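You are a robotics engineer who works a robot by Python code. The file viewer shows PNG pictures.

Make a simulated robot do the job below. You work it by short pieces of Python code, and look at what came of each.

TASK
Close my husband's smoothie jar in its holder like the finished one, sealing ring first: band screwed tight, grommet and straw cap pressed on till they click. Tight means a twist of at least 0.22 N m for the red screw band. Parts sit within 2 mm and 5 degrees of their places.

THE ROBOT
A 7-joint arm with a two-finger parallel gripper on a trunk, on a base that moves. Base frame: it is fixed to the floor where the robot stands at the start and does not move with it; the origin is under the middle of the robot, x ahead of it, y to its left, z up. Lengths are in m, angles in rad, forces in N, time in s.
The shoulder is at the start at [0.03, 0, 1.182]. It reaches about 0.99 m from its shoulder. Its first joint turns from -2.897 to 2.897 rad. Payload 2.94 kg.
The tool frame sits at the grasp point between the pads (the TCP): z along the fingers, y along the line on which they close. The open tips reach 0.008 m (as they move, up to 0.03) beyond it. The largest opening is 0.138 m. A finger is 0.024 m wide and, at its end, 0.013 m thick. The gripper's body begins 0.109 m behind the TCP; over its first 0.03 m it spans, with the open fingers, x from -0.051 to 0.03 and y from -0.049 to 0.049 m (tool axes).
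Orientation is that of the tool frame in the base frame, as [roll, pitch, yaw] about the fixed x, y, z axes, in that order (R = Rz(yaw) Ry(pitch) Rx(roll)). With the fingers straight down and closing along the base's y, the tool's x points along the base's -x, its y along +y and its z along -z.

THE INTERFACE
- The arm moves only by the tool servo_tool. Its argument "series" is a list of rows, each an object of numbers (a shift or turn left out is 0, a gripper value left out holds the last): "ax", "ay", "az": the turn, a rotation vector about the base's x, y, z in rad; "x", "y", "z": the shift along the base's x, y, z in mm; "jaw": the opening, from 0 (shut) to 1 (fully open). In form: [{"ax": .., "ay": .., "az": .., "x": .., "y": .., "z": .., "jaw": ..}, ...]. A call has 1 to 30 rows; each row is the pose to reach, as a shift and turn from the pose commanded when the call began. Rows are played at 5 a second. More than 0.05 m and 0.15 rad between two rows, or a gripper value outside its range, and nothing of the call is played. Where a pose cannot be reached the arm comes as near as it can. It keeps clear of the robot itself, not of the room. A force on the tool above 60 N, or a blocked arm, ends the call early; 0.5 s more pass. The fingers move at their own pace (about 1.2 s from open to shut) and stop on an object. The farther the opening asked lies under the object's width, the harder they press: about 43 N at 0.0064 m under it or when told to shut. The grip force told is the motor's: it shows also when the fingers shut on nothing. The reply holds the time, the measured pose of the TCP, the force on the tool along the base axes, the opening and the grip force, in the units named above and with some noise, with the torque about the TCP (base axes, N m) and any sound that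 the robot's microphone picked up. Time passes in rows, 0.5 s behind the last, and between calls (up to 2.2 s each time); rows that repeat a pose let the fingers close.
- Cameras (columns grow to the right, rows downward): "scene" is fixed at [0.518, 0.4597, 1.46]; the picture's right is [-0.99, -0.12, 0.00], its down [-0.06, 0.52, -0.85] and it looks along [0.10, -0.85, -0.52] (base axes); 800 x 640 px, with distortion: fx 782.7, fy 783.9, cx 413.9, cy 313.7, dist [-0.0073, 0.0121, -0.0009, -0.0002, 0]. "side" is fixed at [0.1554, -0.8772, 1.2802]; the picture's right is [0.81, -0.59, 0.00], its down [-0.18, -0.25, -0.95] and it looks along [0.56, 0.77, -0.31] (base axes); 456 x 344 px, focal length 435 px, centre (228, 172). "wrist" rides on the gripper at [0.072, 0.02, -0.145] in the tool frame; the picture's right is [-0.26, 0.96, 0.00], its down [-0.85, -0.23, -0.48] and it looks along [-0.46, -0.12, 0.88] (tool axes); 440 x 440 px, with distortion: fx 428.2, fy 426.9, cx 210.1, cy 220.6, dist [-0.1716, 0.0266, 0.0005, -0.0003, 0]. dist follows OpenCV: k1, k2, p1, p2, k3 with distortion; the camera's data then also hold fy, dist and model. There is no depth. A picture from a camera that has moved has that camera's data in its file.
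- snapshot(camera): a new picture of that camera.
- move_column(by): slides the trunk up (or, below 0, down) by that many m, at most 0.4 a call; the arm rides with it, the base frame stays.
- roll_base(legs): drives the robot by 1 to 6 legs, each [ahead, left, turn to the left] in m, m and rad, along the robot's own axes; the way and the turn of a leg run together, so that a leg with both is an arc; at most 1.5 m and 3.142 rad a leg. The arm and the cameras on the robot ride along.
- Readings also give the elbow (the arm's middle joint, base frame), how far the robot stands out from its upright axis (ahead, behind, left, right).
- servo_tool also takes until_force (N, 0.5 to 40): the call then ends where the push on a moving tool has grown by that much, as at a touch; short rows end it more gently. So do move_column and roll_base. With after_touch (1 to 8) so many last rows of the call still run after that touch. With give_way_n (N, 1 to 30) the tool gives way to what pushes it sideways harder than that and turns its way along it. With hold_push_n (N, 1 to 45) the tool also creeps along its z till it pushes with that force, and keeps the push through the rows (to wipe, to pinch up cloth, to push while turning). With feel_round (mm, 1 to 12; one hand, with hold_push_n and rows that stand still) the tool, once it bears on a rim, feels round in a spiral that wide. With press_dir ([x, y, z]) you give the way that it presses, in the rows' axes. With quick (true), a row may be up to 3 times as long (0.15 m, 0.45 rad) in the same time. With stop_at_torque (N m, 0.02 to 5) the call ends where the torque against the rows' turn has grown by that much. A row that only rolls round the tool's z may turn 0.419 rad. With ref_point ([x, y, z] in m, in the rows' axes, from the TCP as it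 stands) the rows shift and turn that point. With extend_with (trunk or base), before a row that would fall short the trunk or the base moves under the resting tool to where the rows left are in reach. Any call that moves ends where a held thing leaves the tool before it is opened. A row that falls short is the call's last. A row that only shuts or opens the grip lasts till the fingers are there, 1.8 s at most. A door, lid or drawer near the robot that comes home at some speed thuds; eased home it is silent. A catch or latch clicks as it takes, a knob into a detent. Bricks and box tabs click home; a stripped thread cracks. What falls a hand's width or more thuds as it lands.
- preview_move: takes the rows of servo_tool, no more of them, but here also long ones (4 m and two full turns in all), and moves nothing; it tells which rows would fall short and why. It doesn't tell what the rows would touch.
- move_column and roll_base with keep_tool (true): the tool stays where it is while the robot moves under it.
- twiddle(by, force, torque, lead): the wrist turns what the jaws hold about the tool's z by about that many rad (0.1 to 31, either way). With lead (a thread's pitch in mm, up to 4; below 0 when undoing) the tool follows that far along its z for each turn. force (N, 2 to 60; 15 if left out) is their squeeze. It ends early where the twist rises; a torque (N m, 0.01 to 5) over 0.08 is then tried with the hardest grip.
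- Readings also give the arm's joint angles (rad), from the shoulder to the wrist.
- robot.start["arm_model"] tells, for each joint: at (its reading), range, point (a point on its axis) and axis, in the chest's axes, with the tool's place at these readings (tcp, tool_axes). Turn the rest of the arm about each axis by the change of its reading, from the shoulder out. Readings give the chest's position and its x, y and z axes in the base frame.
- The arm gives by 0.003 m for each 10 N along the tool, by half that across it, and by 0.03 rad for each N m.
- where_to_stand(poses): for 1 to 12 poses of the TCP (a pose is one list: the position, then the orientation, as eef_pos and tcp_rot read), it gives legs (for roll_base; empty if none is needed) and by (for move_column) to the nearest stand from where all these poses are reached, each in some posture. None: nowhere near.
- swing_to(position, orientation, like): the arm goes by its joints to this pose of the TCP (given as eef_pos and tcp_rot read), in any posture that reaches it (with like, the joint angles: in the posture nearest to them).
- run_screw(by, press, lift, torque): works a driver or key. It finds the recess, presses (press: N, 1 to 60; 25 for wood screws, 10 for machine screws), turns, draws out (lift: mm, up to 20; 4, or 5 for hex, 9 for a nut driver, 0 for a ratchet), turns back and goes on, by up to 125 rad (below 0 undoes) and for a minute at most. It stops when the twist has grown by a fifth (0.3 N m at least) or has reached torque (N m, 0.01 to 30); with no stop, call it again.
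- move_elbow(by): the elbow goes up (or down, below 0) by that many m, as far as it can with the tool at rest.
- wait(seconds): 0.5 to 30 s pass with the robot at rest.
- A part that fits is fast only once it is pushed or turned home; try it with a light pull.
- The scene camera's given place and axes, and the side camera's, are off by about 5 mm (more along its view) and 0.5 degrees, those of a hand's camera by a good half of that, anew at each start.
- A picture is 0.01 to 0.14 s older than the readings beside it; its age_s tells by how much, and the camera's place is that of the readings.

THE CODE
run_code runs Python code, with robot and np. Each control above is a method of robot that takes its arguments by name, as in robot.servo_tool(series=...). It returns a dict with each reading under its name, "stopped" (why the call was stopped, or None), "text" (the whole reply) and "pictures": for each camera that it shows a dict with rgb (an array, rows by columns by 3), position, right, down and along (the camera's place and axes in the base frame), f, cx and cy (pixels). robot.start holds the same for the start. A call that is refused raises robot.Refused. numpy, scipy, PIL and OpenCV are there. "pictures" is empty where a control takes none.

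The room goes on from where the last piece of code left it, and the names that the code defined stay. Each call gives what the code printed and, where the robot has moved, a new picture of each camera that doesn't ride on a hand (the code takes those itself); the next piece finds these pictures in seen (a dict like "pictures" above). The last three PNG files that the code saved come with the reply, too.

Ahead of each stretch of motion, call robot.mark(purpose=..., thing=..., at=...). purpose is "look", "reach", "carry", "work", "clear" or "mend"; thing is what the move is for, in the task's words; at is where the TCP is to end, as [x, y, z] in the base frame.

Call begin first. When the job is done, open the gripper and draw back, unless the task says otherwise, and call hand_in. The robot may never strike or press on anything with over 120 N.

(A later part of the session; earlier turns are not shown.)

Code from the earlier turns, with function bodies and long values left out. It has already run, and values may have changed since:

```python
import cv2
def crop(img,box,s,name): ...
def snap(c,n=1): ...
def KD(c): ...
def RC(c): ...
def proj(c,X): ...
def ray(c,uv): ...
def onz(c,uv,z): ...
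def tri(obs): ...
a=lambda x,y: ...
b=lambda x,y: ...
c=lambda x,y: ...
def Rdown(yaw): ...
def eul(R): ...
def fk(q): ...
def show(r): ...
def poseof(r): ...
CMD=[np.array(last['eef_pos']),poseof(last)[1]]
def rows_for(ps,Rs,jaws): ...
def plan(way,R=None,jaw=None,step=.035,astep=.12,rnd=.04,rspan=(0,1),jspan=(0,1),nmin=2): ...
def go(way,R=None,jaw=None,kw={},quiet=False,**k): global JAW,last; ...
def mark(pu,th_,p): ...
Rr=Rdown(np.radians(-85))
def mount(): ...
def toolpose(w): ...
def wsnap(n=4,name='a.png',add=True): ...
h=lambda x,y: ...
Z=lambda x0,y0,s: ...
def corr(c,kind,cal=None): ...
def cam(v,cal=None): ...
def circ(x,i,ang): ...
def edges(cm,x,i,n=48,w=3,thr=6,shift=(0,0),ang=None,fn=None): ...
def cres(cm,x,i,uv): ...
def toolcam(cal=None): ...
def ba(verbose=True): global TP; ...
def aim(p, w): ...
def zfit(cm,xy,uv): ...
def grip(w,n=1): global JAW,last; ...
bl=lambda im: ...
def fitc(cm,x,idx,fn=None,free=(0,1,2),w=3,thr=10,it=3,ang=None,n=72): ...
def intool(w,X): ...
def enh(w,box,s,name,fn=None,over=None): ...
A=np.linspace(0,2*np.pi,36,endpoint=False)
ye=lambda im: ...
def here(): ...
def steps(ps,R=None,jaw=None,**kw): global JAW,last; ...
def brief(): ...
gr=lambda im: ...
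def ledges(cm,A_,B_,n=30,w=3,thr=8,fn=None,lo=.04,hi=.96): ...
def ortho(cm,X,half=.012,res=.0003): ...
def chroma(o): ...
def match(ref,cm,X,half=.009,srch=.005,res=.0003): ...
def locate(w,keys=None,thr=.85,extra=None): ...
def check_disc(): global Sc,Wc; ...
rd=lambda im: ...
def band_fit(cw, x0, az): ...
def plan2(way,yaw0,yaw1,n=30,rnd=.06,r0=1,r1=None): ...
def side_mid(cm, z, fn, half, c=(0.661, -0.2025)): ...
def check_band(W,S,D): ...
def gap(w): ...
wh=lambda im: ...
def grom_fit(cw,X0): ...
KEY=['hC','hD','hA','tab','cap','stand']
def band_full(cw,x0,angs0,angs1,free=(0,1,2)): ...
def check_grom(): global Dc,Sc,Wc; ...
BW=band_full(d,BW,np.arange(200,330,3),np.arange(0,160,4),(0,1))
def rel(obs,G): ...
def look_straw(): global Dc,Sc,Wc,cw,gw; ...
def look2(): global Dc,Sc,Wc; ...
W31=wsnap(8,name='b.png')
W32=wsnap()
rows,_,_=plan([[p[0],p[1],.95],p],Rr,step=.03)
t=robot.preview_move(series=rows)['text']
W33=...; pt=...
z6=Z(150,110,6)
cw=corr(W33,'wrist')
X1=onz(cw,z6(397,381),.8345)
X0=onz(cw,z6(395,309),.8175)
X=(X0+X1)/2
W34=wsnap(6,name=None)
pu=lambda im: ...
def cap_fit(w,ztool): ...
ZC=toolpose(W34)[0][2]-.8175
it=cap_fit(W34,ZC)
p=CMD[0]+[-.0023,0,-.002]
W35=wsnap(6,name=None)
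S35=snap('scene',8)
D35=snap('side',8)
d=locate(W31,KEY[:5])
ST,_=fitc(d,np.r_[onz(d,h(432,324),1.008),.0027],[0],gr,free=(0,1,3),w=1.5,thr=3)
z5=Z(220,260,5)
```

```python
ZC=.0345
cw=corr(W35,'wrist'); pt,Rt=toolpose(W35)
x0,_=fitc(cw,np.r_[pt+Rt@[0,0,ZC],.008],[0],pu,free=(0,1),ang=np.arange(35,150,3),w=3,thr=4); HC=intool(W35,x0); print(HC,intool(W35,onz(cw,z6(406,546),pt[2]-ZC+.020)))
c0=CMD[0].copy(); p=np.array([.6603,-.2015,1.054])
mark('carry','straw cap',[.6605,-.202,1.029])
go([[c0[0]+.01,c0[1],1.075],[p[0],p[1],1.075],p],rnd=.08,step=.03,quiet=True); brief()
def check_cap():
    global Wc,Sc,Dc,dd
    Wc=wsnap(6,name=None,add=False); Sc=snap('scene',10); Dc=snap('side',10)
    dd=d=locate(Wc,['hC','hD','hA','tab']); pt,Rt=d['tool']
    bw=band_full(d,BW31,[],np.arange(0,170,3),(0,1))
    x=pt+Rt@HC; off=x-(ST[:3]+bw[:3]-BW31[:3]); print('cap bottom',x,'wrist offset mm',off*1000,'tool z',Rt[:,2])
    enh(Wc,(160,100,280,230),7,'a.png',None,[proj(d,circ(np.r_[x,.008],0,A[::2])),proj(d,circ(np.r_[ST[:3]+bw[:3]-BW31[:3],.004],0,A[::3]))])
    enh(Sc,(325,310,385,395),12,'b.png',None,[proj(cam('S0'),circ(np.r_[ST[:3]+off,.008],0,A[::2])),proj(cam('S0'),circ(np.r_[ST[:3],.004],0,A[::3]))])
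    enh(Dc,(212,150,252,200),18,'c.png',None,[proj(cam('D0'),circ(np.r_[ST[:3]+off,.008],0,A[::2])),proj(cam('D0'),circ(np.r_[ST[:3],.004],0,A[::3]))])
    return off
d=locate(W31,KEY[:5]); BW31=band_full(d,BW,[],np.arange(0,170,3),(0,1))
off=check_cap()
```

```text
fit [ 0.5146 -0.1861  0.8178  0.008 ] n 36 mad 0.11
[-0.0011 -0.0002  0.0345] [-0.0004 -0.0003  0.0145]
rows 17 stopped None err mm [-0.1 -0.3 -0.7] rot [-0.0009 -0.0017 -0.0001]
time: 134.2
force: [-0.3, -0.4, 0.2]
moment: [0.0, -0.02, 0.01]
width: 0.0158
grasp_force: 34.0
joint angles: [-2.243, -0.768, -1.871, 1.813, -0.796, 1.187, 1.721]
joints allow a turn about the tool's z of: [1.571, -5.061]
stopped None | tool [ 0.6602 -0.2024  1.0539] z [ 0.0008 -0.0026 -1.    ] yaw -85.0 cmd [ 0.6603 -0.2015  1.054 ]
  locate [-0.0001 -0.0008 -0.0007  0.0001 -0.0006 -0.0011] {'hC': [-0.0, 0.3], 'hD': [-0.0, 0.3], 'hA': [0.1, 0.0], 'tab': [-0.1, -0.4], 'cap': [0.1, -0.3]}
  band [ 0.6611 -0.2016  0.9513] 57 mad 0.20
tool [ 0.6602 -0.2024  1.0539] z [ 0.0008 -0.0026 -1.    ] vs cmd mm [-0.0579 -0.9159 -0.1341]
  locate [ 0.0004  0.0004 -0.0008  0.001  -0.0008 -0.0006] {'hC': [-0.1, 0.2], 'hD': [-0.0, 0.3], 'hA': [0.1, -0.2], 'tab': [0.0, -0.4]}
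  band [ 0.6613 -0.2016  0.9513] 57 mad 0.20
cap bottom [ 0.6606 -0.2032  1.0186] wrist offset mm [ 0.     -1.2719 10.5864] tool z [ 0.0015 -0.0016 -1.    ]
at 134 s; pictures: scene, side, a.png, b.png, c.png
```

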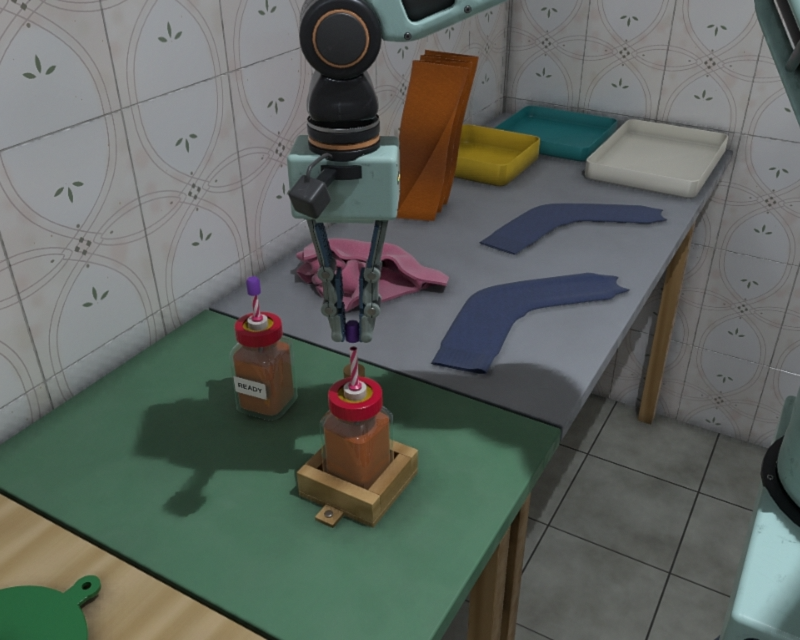

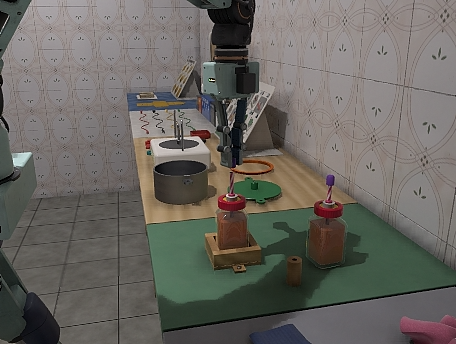

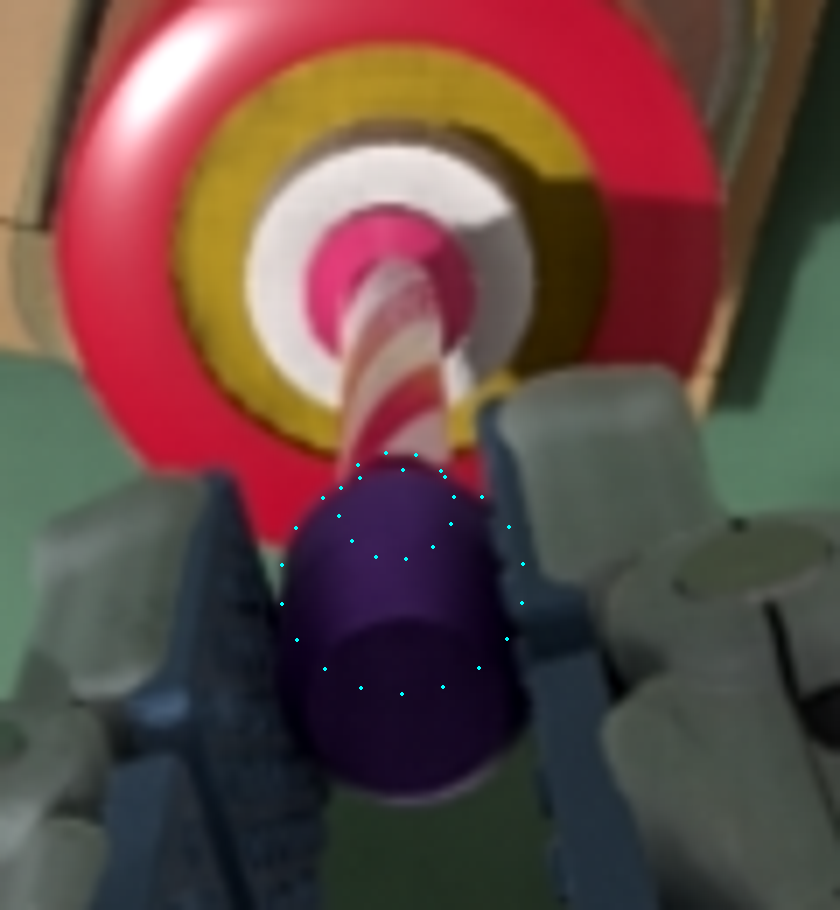

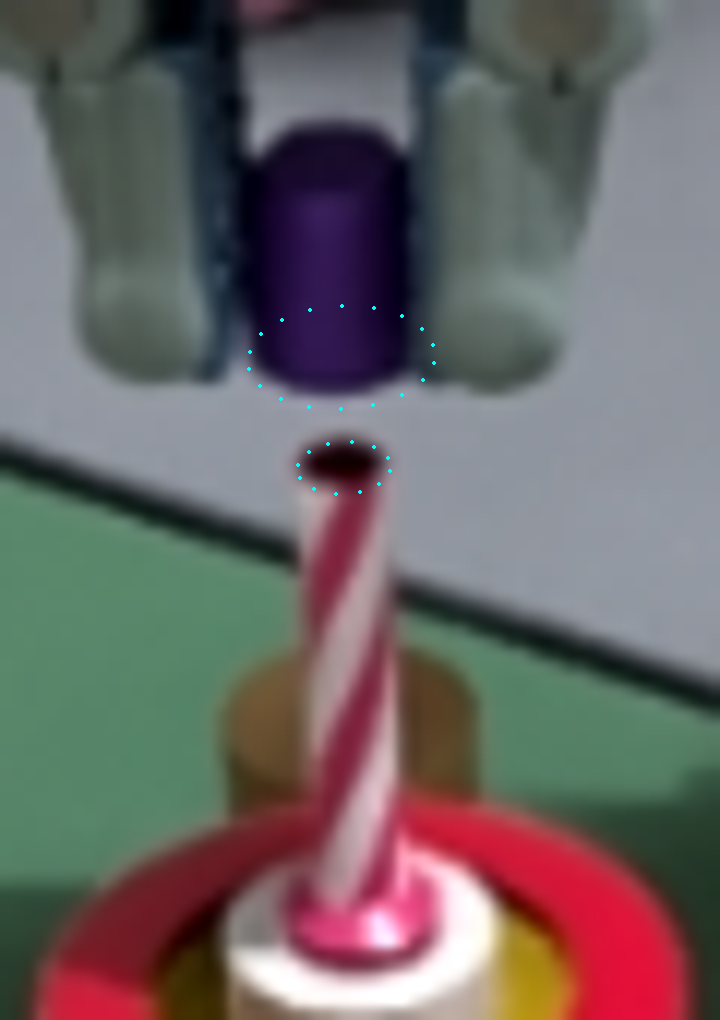

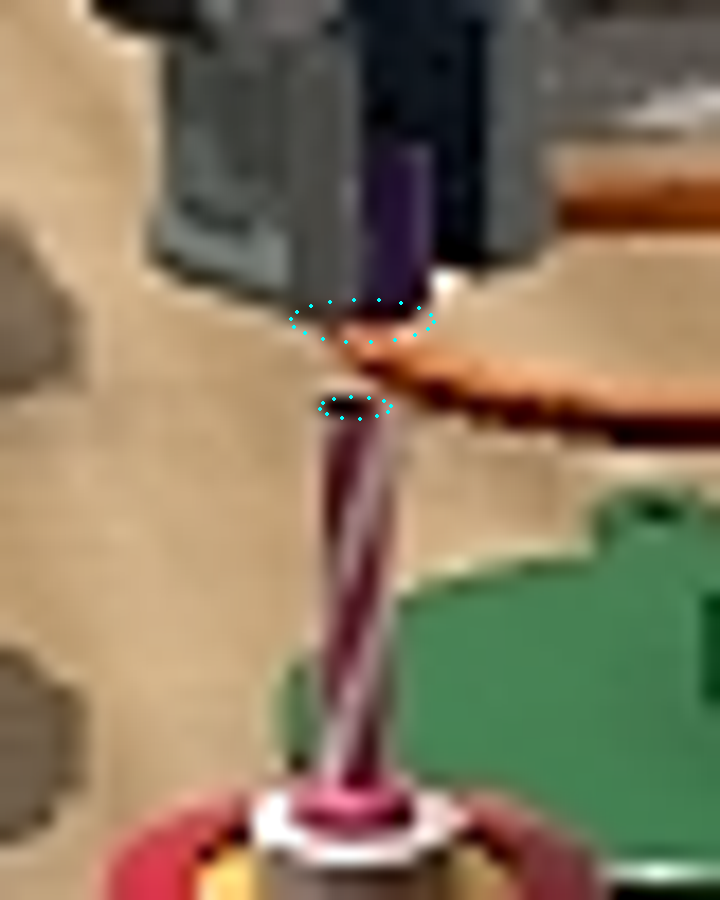

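```python
HC=np.array([-.0006,-.0001,.0332])
c0=CMD[0].copy()
steps([c0+[-.0002,.0005,-.003],c0+[-.0002,.0007,-.0065],c0+[-.0002,.0007,-.0085]])
off=check_cap()
```

```text
time: 135.0
force: [-0.5, -0.8, -0.6]
moment: [0.01, -0.01, 0.01]
width: 0.0158
grasp_force: 34.2
joint angles: [-2.246, -0.773, -1.881, 1.827, -0.806, 1.171, 1.73]
joints allow a turn about the tool's z of: [1.571, -5.061]
stopped None | tool [ 0.6593 -0.2014  1.0453] z [ 0.0022  0.0006 -1.    ] yaw -85.0 cmd [ 0.6601 -0.2008  1.0455]
tool [ 0.6593 -0.2014  1.0453] z [ 0.0022  0.0006 -1.    ] vs cmd mm [-0.8384 -0.638  -0.1869]
  locate [ 0.0001 -0.0005 -0.      0.0004 -0.0004  0.0001] {'hC': [-0.1, 0.3], 'hD': [0.1, 0.2], 'hA': [0.1, -0.1], 'tab': [-0.0, -0.5]}
  band [ 0.6611 -0.2019  0.9513] 57 mad 0.20
cap bottom [ 0.6594 -0.2025  1.0121] wrist offset mm [-1.0321 -0.3259  4.0854] tool z [ 0.0026  0.0009 -1.    ]
at 135 s; pictures: scene, side, a.png, b.png, c.png
```

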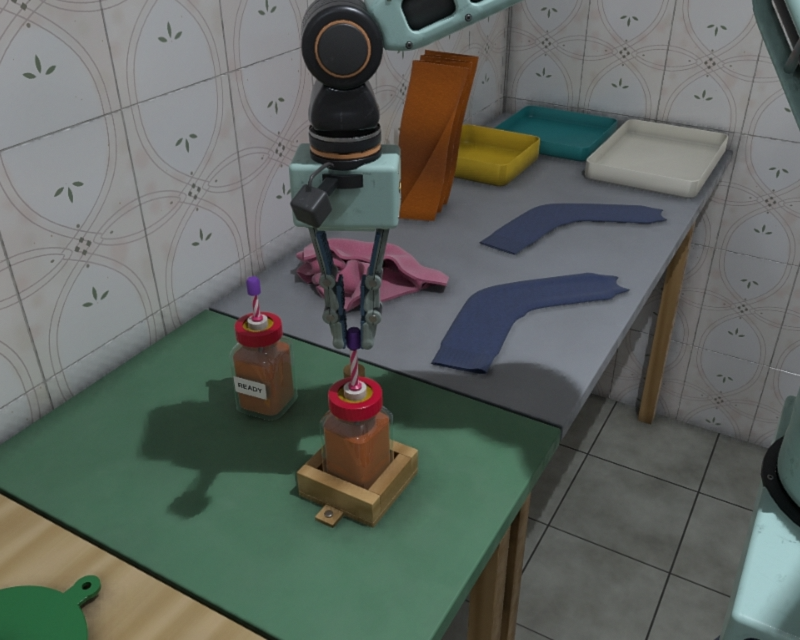

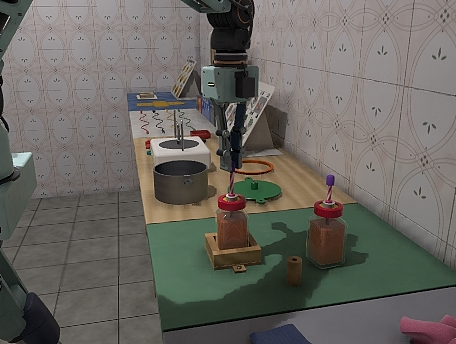

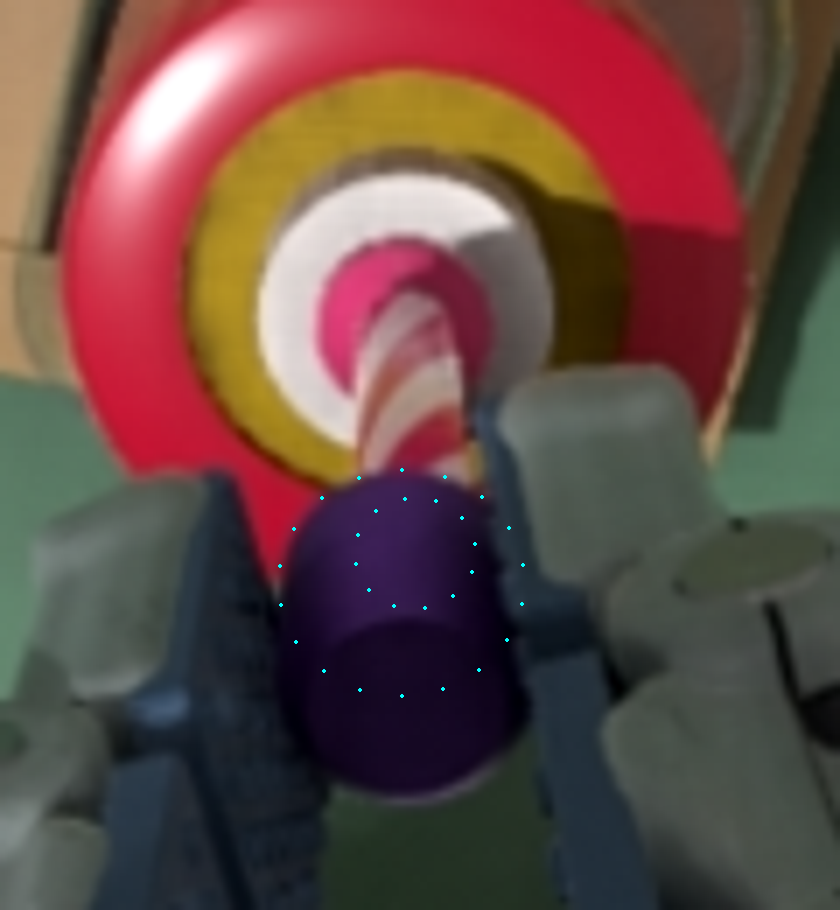

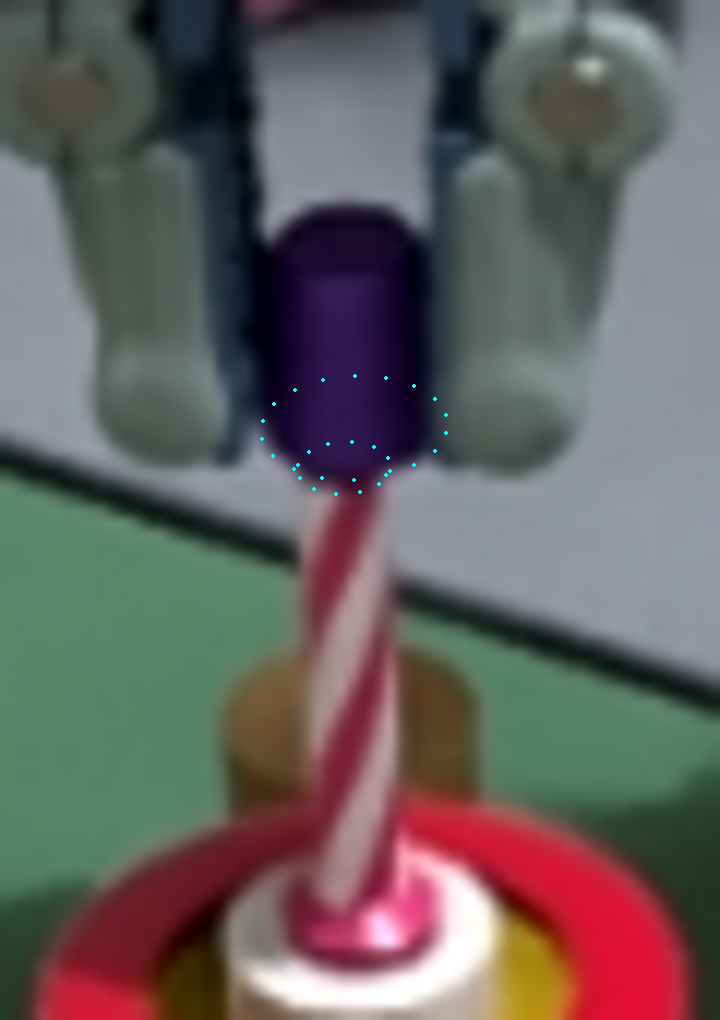

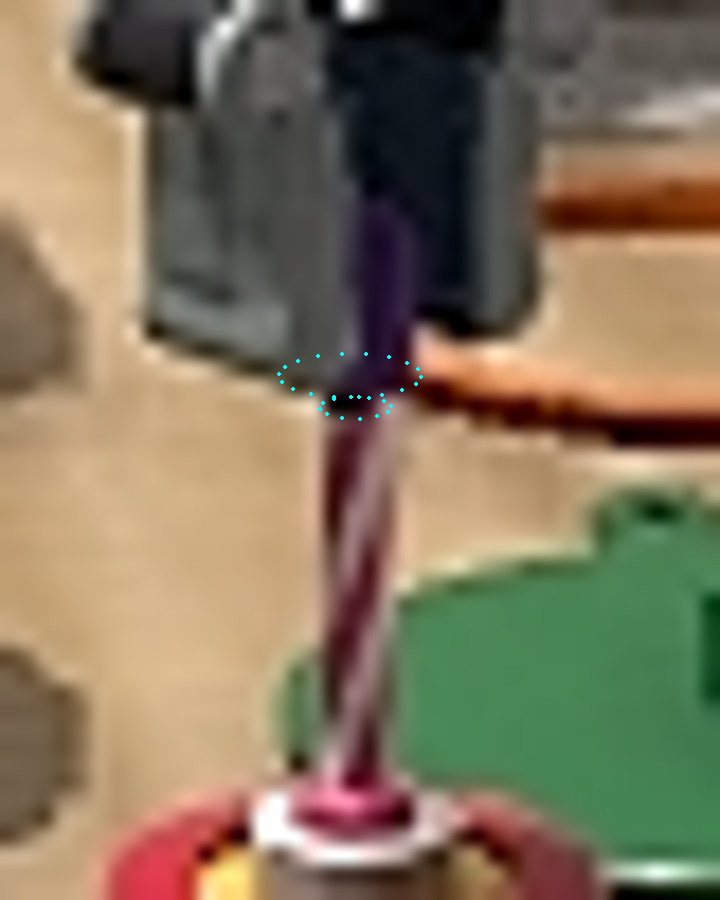

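```python
c0=CMD[0]+[.0008,.0001,0]
steps([c0-[0,0,dz] for dz in np.r_[.0005,.0015,.0027,.004,.0053,np.arange(.007,.0215,.0017)]],until_force=4)
off=check_cap()
```

```text
time: 138.2
force: [-0.7, -0.6, 1.9]
moment: [0.02, 0.01, 0.01]
width: 0.0158
grasp_force: 33.9
joint angles: [-2.265, -0.794, -1.909, 1.834, -0.829, 1.145, 1.744]
joints allow a turn about the tool's z of: [1.571, -5.061]
stopped in row 14: the force on the tool changed by as much as was asked; the commanded pose now lies on the row's line, as far along as the tool got
stopped stopped in row 14: the force on the tool changed by as much as was asked; the commanded pose now lies on the row's line, as far along as the tool got | tool [ 0.6615 -0.2007  1.0318] z [ 0.0024 -0.0001 -1.    ] yaw -85.0 cmd [ 0.6615 -0.2007  1.0318]
tool [ 0.6615 -0.2007  1.0318] z [ 0.0024 -0.0001 -1.    ] vs cmd mm [0. 0. 0.]
  locate [-0.0001 -0.0008 -0.0006  0.0003 -0.0004  0.0001] {'hC': [-0.1, 0.4], 'hD': [0.0, 0.3], 'hA': [0.1, -0.3], 'tab': [-0.0, -0.5]}
  band [ 0.661  -0.2018  0.9513] 57 mad 0.21
cap bottom [ 0.6614 -0.2022  0.998 ] wrist offset mm [  1.0825  -0.0507 -10.0123] tool z [ 0.0028  0.0002 -1.    ]
at 138 s; pictures: scene, side, a.png, b.png, c.png
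```

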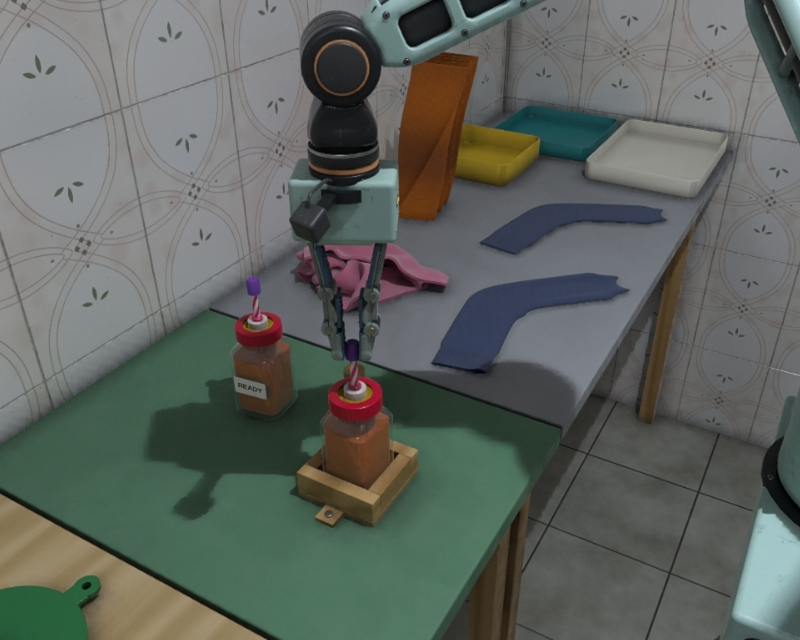

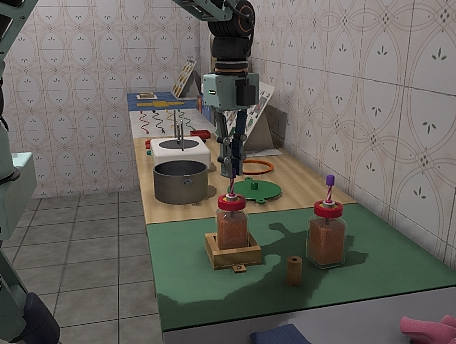

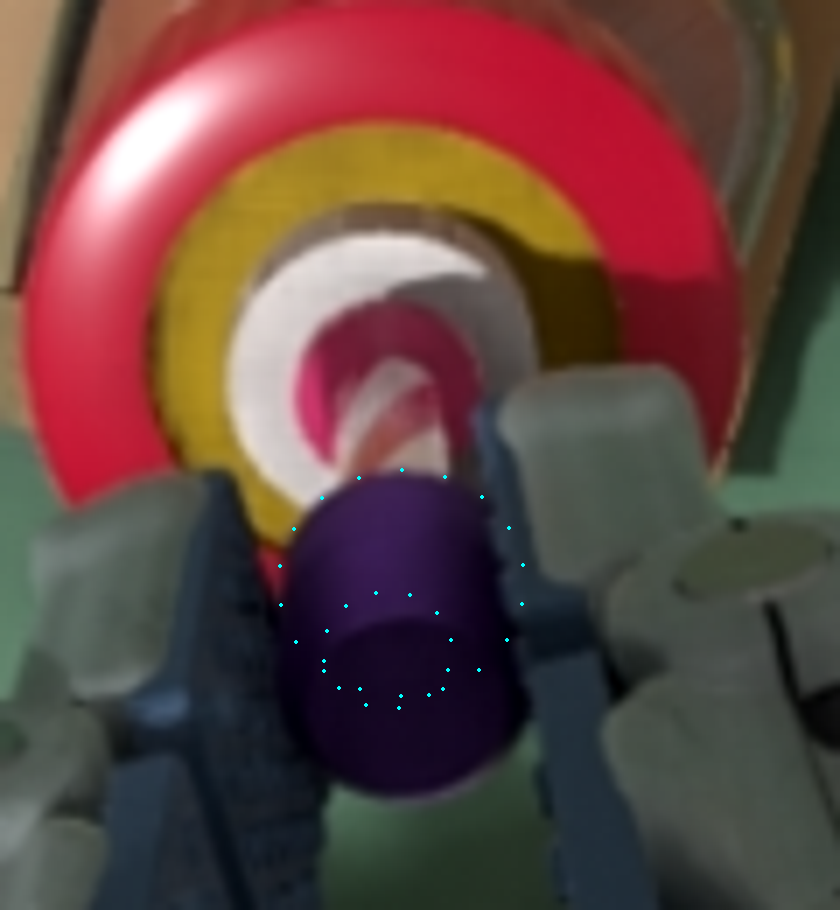

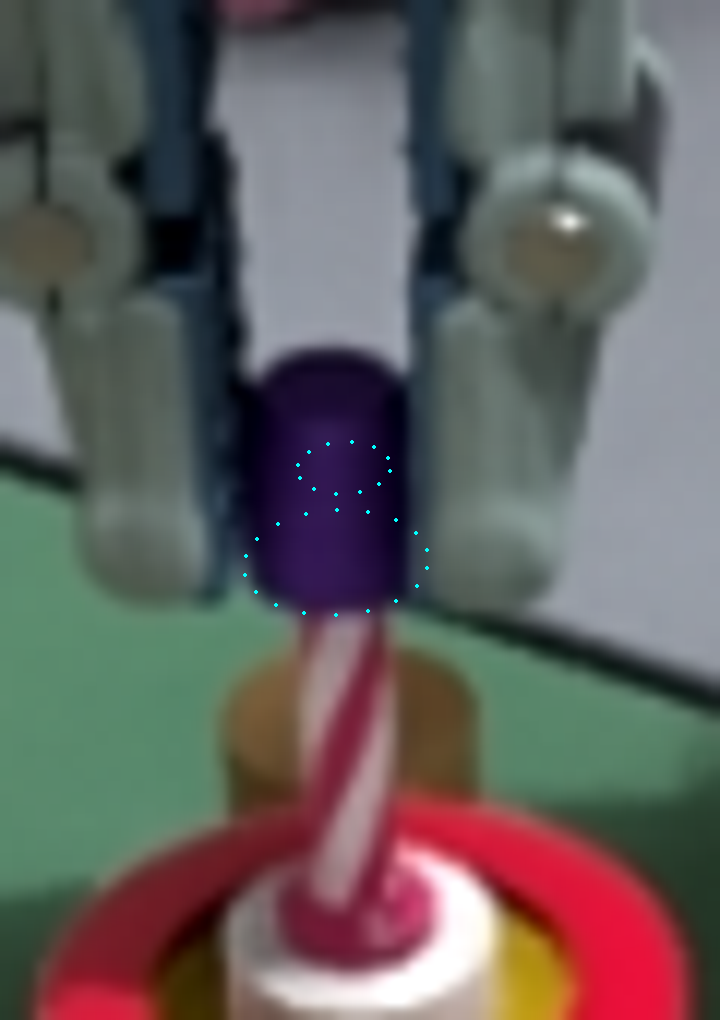

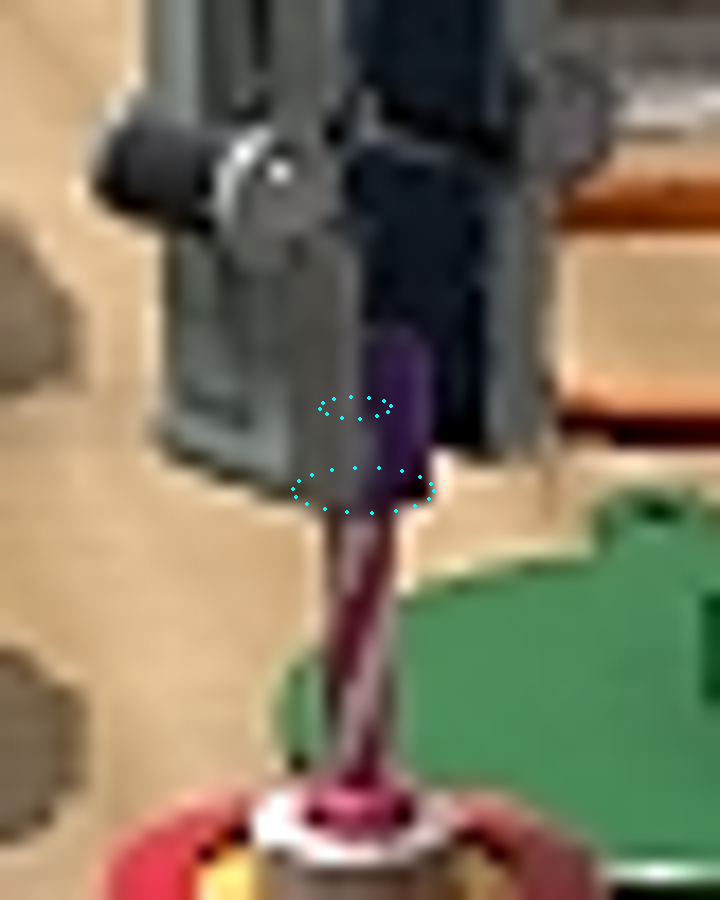

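```python
cC=CMD[0]+[-.0008,0,0]; mark('work','straw cap',cC-[0,0,.002])
steps([cC+[-dz*.06,0,-dz] for dz in (.001,.0025,.004,.0055,.007,.007)])
off=check_cap()
```

```text
time: 139.5
force: [0.1, -1.1, 15.1]
moment: [-0.02, 0.13, -0.03]
width: 0.0158
grasp_force: 33.8
joint angles: [-2.265, -0.792, -1.911, 1.843, -0.836, 1.134, 1.749]
joints allow a turn about the tool's z of: [1.571, -5.061]
heard: snap
stopped None | tool [ 0.6602 -0.2008  1.0299] z [ 0.0073 -0.0053 -1.    ] yaw -85.0 cmd [ 0.6603 -0.2007  1.0248]
tool [ 0.6602 -0.2008  1.0299] z [ 0.0073 -0.0053 -1.    ] vs cmd mm [-0.0923 -0.0605  5.1241]
  locate [ 0.0003 -0.0005 -0.0001  0.0006 -0.0008 -0.0001] {'hC': [-0.2, 0.4], 'hD': [0.1, 0.3], 'hA': [0.1, -0.3], 'tab': [-0.0, -0.6]}
  band [ 0.6611 -0.2017  0.9513] 57 mad 0.20
cap bottom [ 0.6608 -0.202   0.9965] wrist offset mm [  0.3064   0.0098 -11.4587] tool z [ 0.0081 -0.0046 -1.    ]
at 140 s; pictures: scene, side, a.png, b.png, c.png
```

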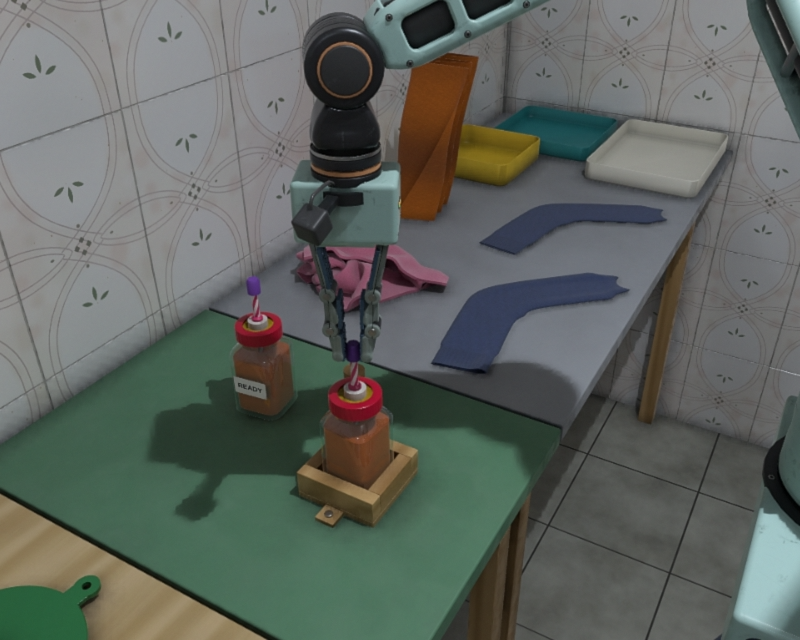

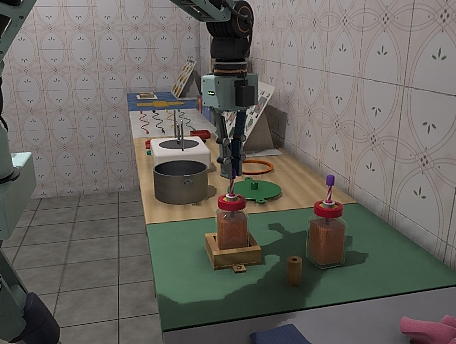

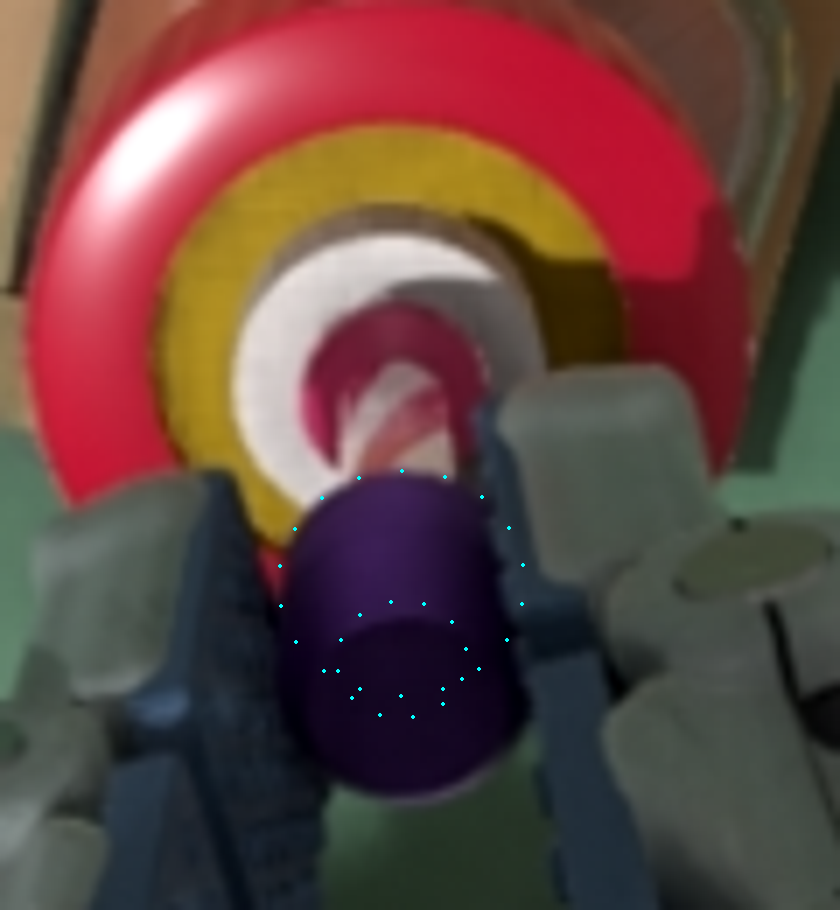

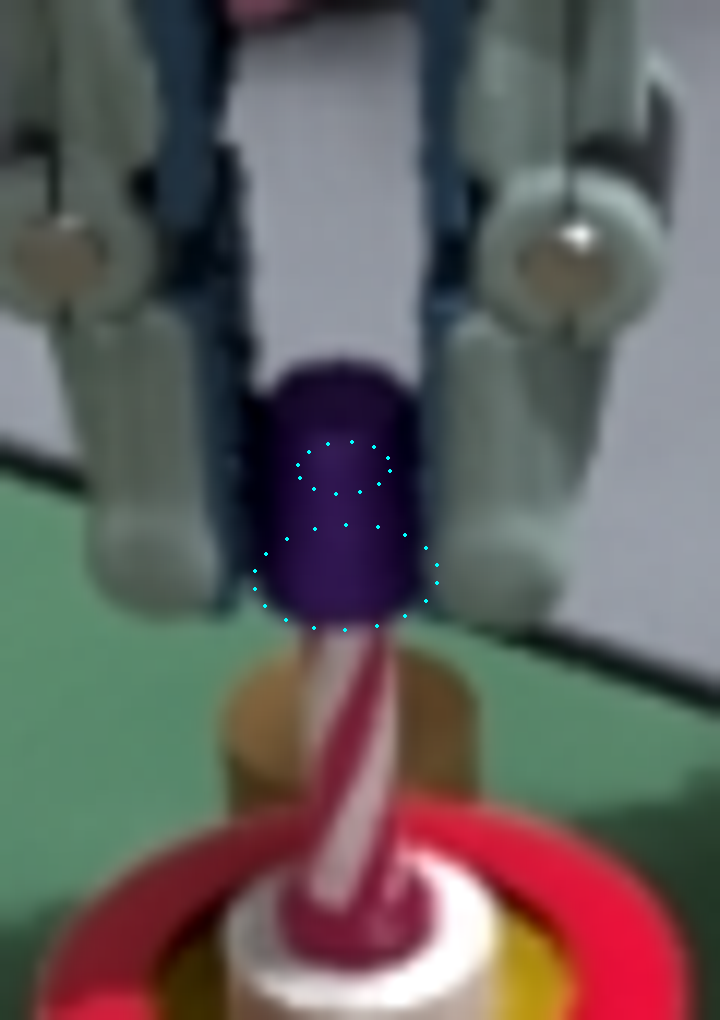

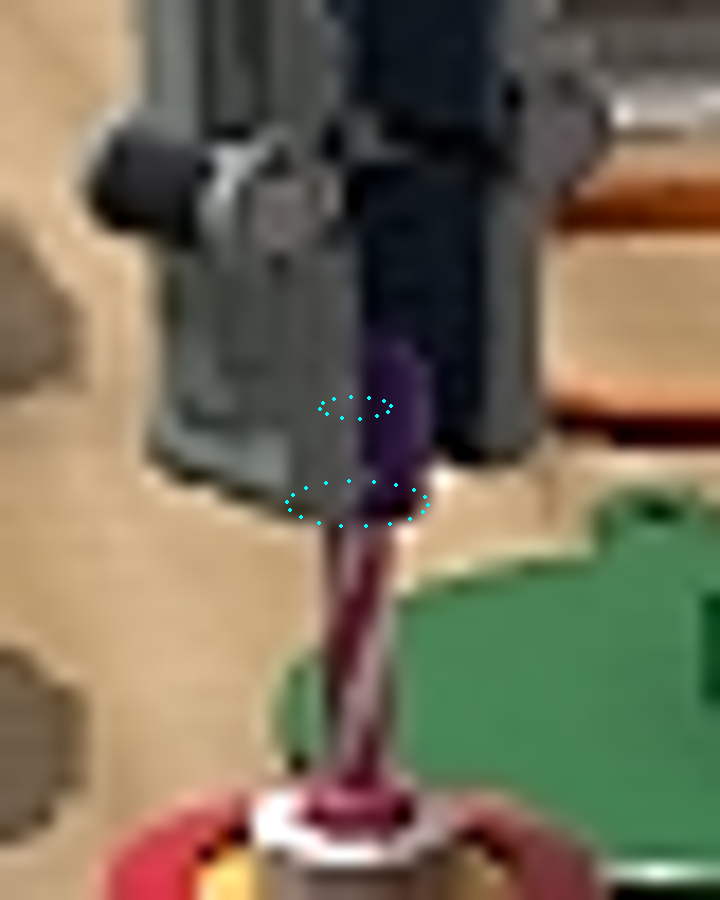

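```python
Sp,Wp=Sc,Wc; c0=CMD[0].copy()
steps([[c0[0],c0[1],z] for z in (1.027,1.029,1.0305,1.0315,1.0315)])
off=check_cap()
def shift(A_,B_,box):
    a_=A_['f32'][box[1]:box[3],box[0]:box[2]]; b_=B_['f32'][box[1]-4:box[3]+4,box[0]-4:box[2]+4]
    up=lambda x:cv2.resize(chroma(x),None,fx=10,fy=10,interpolation=cv2.INTER_CUBIC)
    m=cv2.matchTemplate(up(b_),up(a_),cv2.TM_CCOEFF_NORMED); i,j=np.unravel_index(m.argmax(),m.shape); return (j-40)/10,(i-40)/10,m.max()
print('cap',shift(Sp,Sc,(348,337,360,348)),'straw',shift(Sp,Sc,(352,365,357,385)),'band',shift(Sp,Sc,(330,400,380,425)))
```

```text
time: 140.6
force: [1.2, 0.5, 0.5]
moment: [0.01, -0.1, -0.05]
width: 0.0158
grasp_force: 34.3
joint angles: [-2.255, -0.789, -1.906, 1.847, -0.831, 1.133, 1.744]
joints allow a turn about the tool's z of: [1.571, -5.061]
stopped None | tool [ 0.6592 -0.2019  1.0304] z [ 0.0093 -0.0004 -1.    ] yaw -85.0 cmd [ 0.6603 -0.2007  1.0315]
tool [ 0.6592 -0.2019  1.0304] z [ 0.0093 -0.0004 -1.    ] vs cmd mm [-1.0568 -1.1548 -1.0941]
  locate [ 0.0001  0.     -0.0004  0.0009 -0.0005  0.0001] {'hC': [-0.1, 0.3], 'hD': [0.1, 0.3], 'hA': [0.1, -0.2], 'tab': [-0.1, -0.4]}
  band [ 0.661  -0.2018  0.9513] 57 mad 0.20
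cap bottom [ 0.6596 -0.2025  0.9968] wrist offset mm [ -0.6207  -0.3129 -11.1589] tool z [ 0.0097  0.0004 -1.    ]
cap (np.float64(0.9), np.float64(-0.2), np.float32(0.9947223)) straw (np.float64(0.8), np.float64(-0.1), np.float32(0.9880771)) band (np.float64(0.0), np.float64(0.0), np.float32(0.9993946))
at 141 s; pictures: scene, side, a.png, b.png, c.png
```

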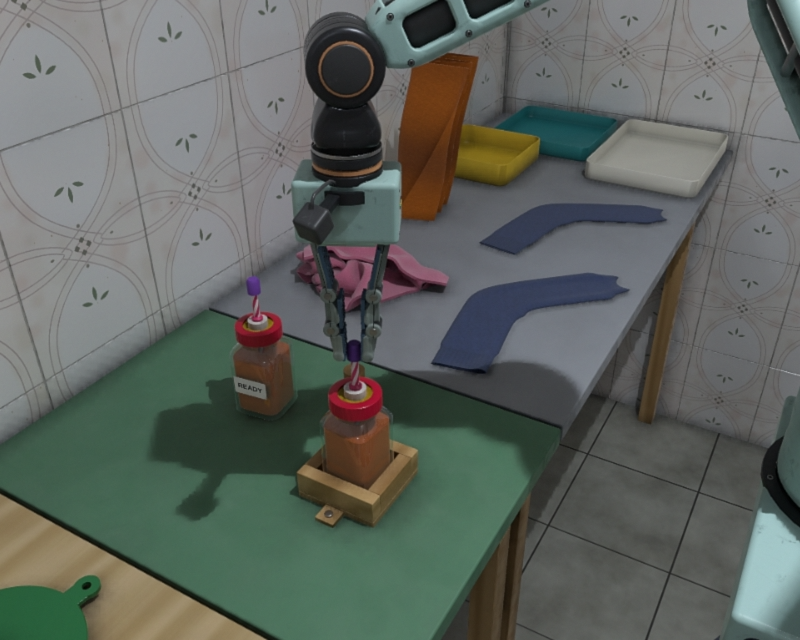

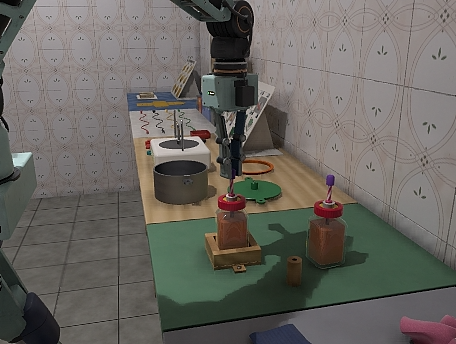

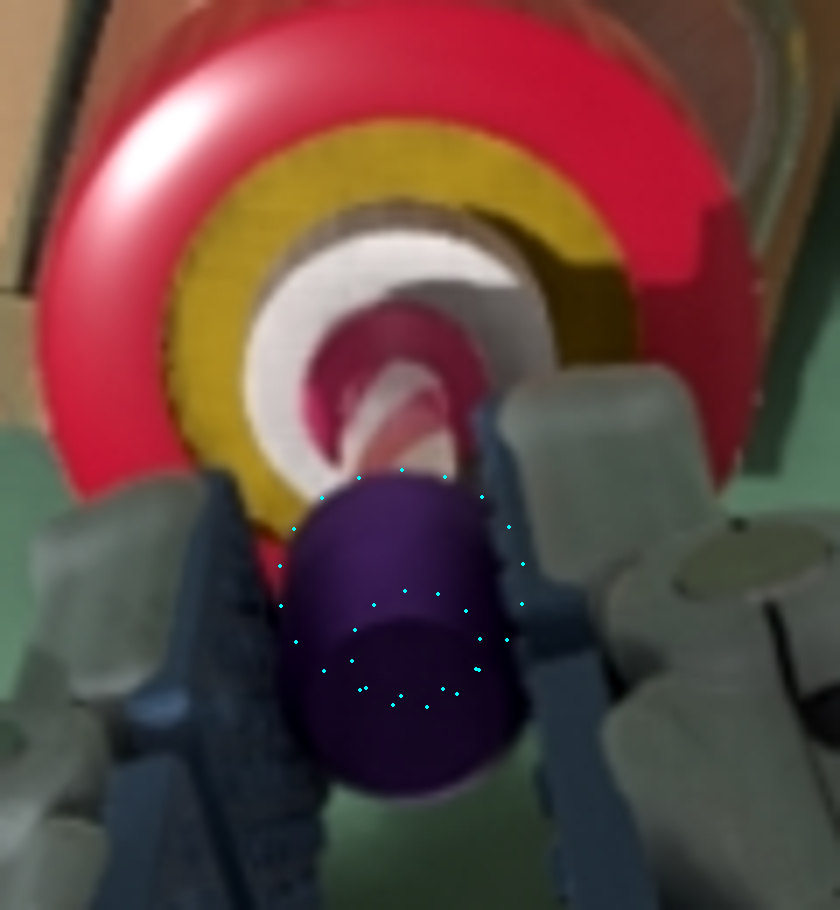

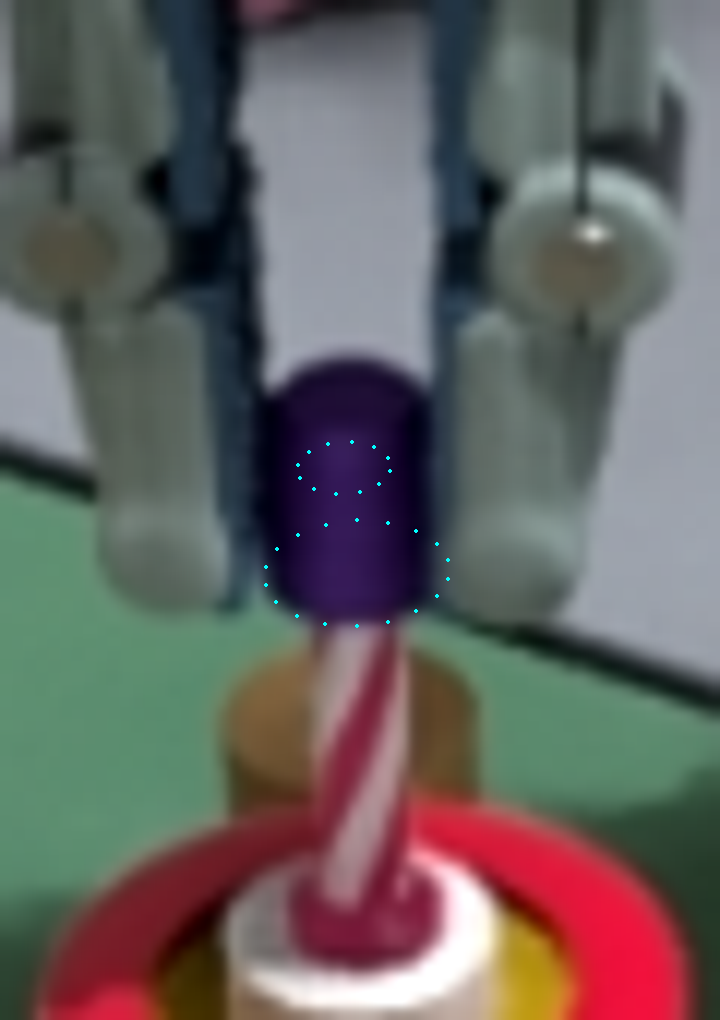

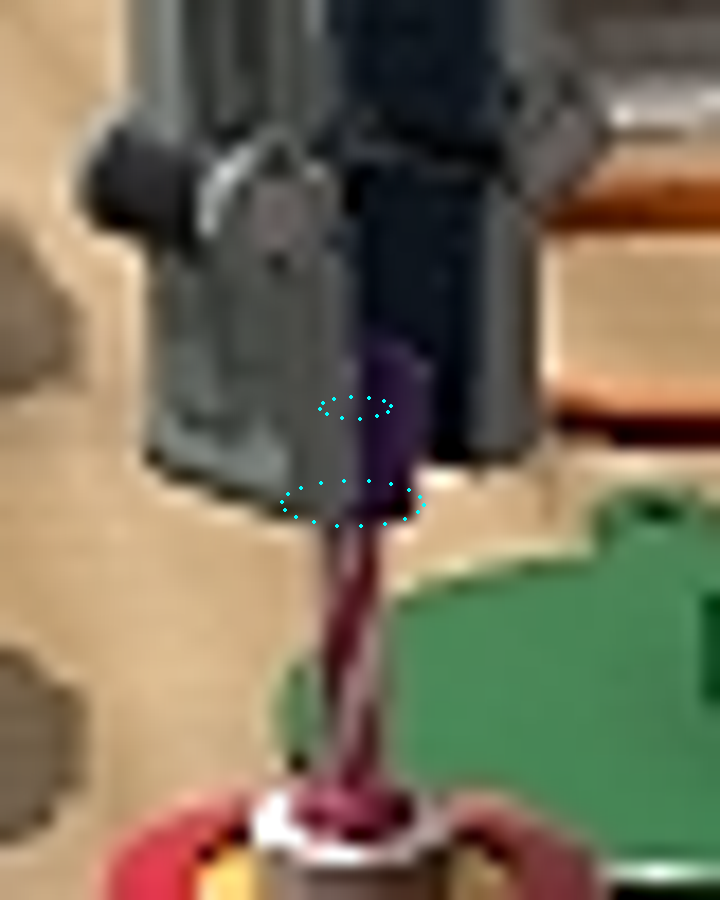

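```python
steps([CMD[0]+[.0007,.0002,.0016]]*2)
off=check_cap()
print('cap',shift(Sp,Sc,(348,337,360,348)),'straw',shift(Sp,Sc,(352,365,357,385)),'band',shift(Sp,Sc,(330,400,380,425)))
```

```text
time: 141.1
force: [0.1, 0.3, 0.4]
moment: [-0.02, -0.02, -0.02]
width: 0.0158
grasp_force: 34.4
joint angles: [-2.262, -0.789, -1.908, 1.843, -0.829, 1.14, 1.745]
joints allow a turn about the tool's z of: [1.571, -5.061]
stopped None | tool [ 0.6595 -0.2006  1.0327] z [ 0.0036 -0.0029 -1.    ] yaw -85.0 cmd [ 0.661  -0.2005  1.0331]
tool [ 0.6595 -0.2006  1.0327] z [ 0.0036 -0.0029 -1.    ] vs cmd mm [-1.4675 -0.0127 -0.4478]
  locate [ 0.0008 -0.     -0.0013  0.001  -0.0011  0.    ] {'hC': [-0.1, 0.5], 'hD': [0.0, 0.3], 'hA': [0.2, -0.4], 'tab': [-0.0, -0.6]}
  band [ 0.6611 -0.2018  0.9513] 57 mad 0.30
cap bottom [ 0.6604 -0.2013  0.9982] wrist offset mm [ 0.0081  0.8344 -9.8212] tool z [ 0.0047 -0.002  -1.    ]
cap (np.float64(0.3), np.float64(-0.7), np.float32(0.99423814)) straw (np.float64(0.2), np.float64(-0.2), np.float32(0.9893219)) band (np.float64(0.0), np.float64(0.0), np.float32(0.99955076))
at 141 s; pictures: scene, side, a.png, b.png, c.png
```

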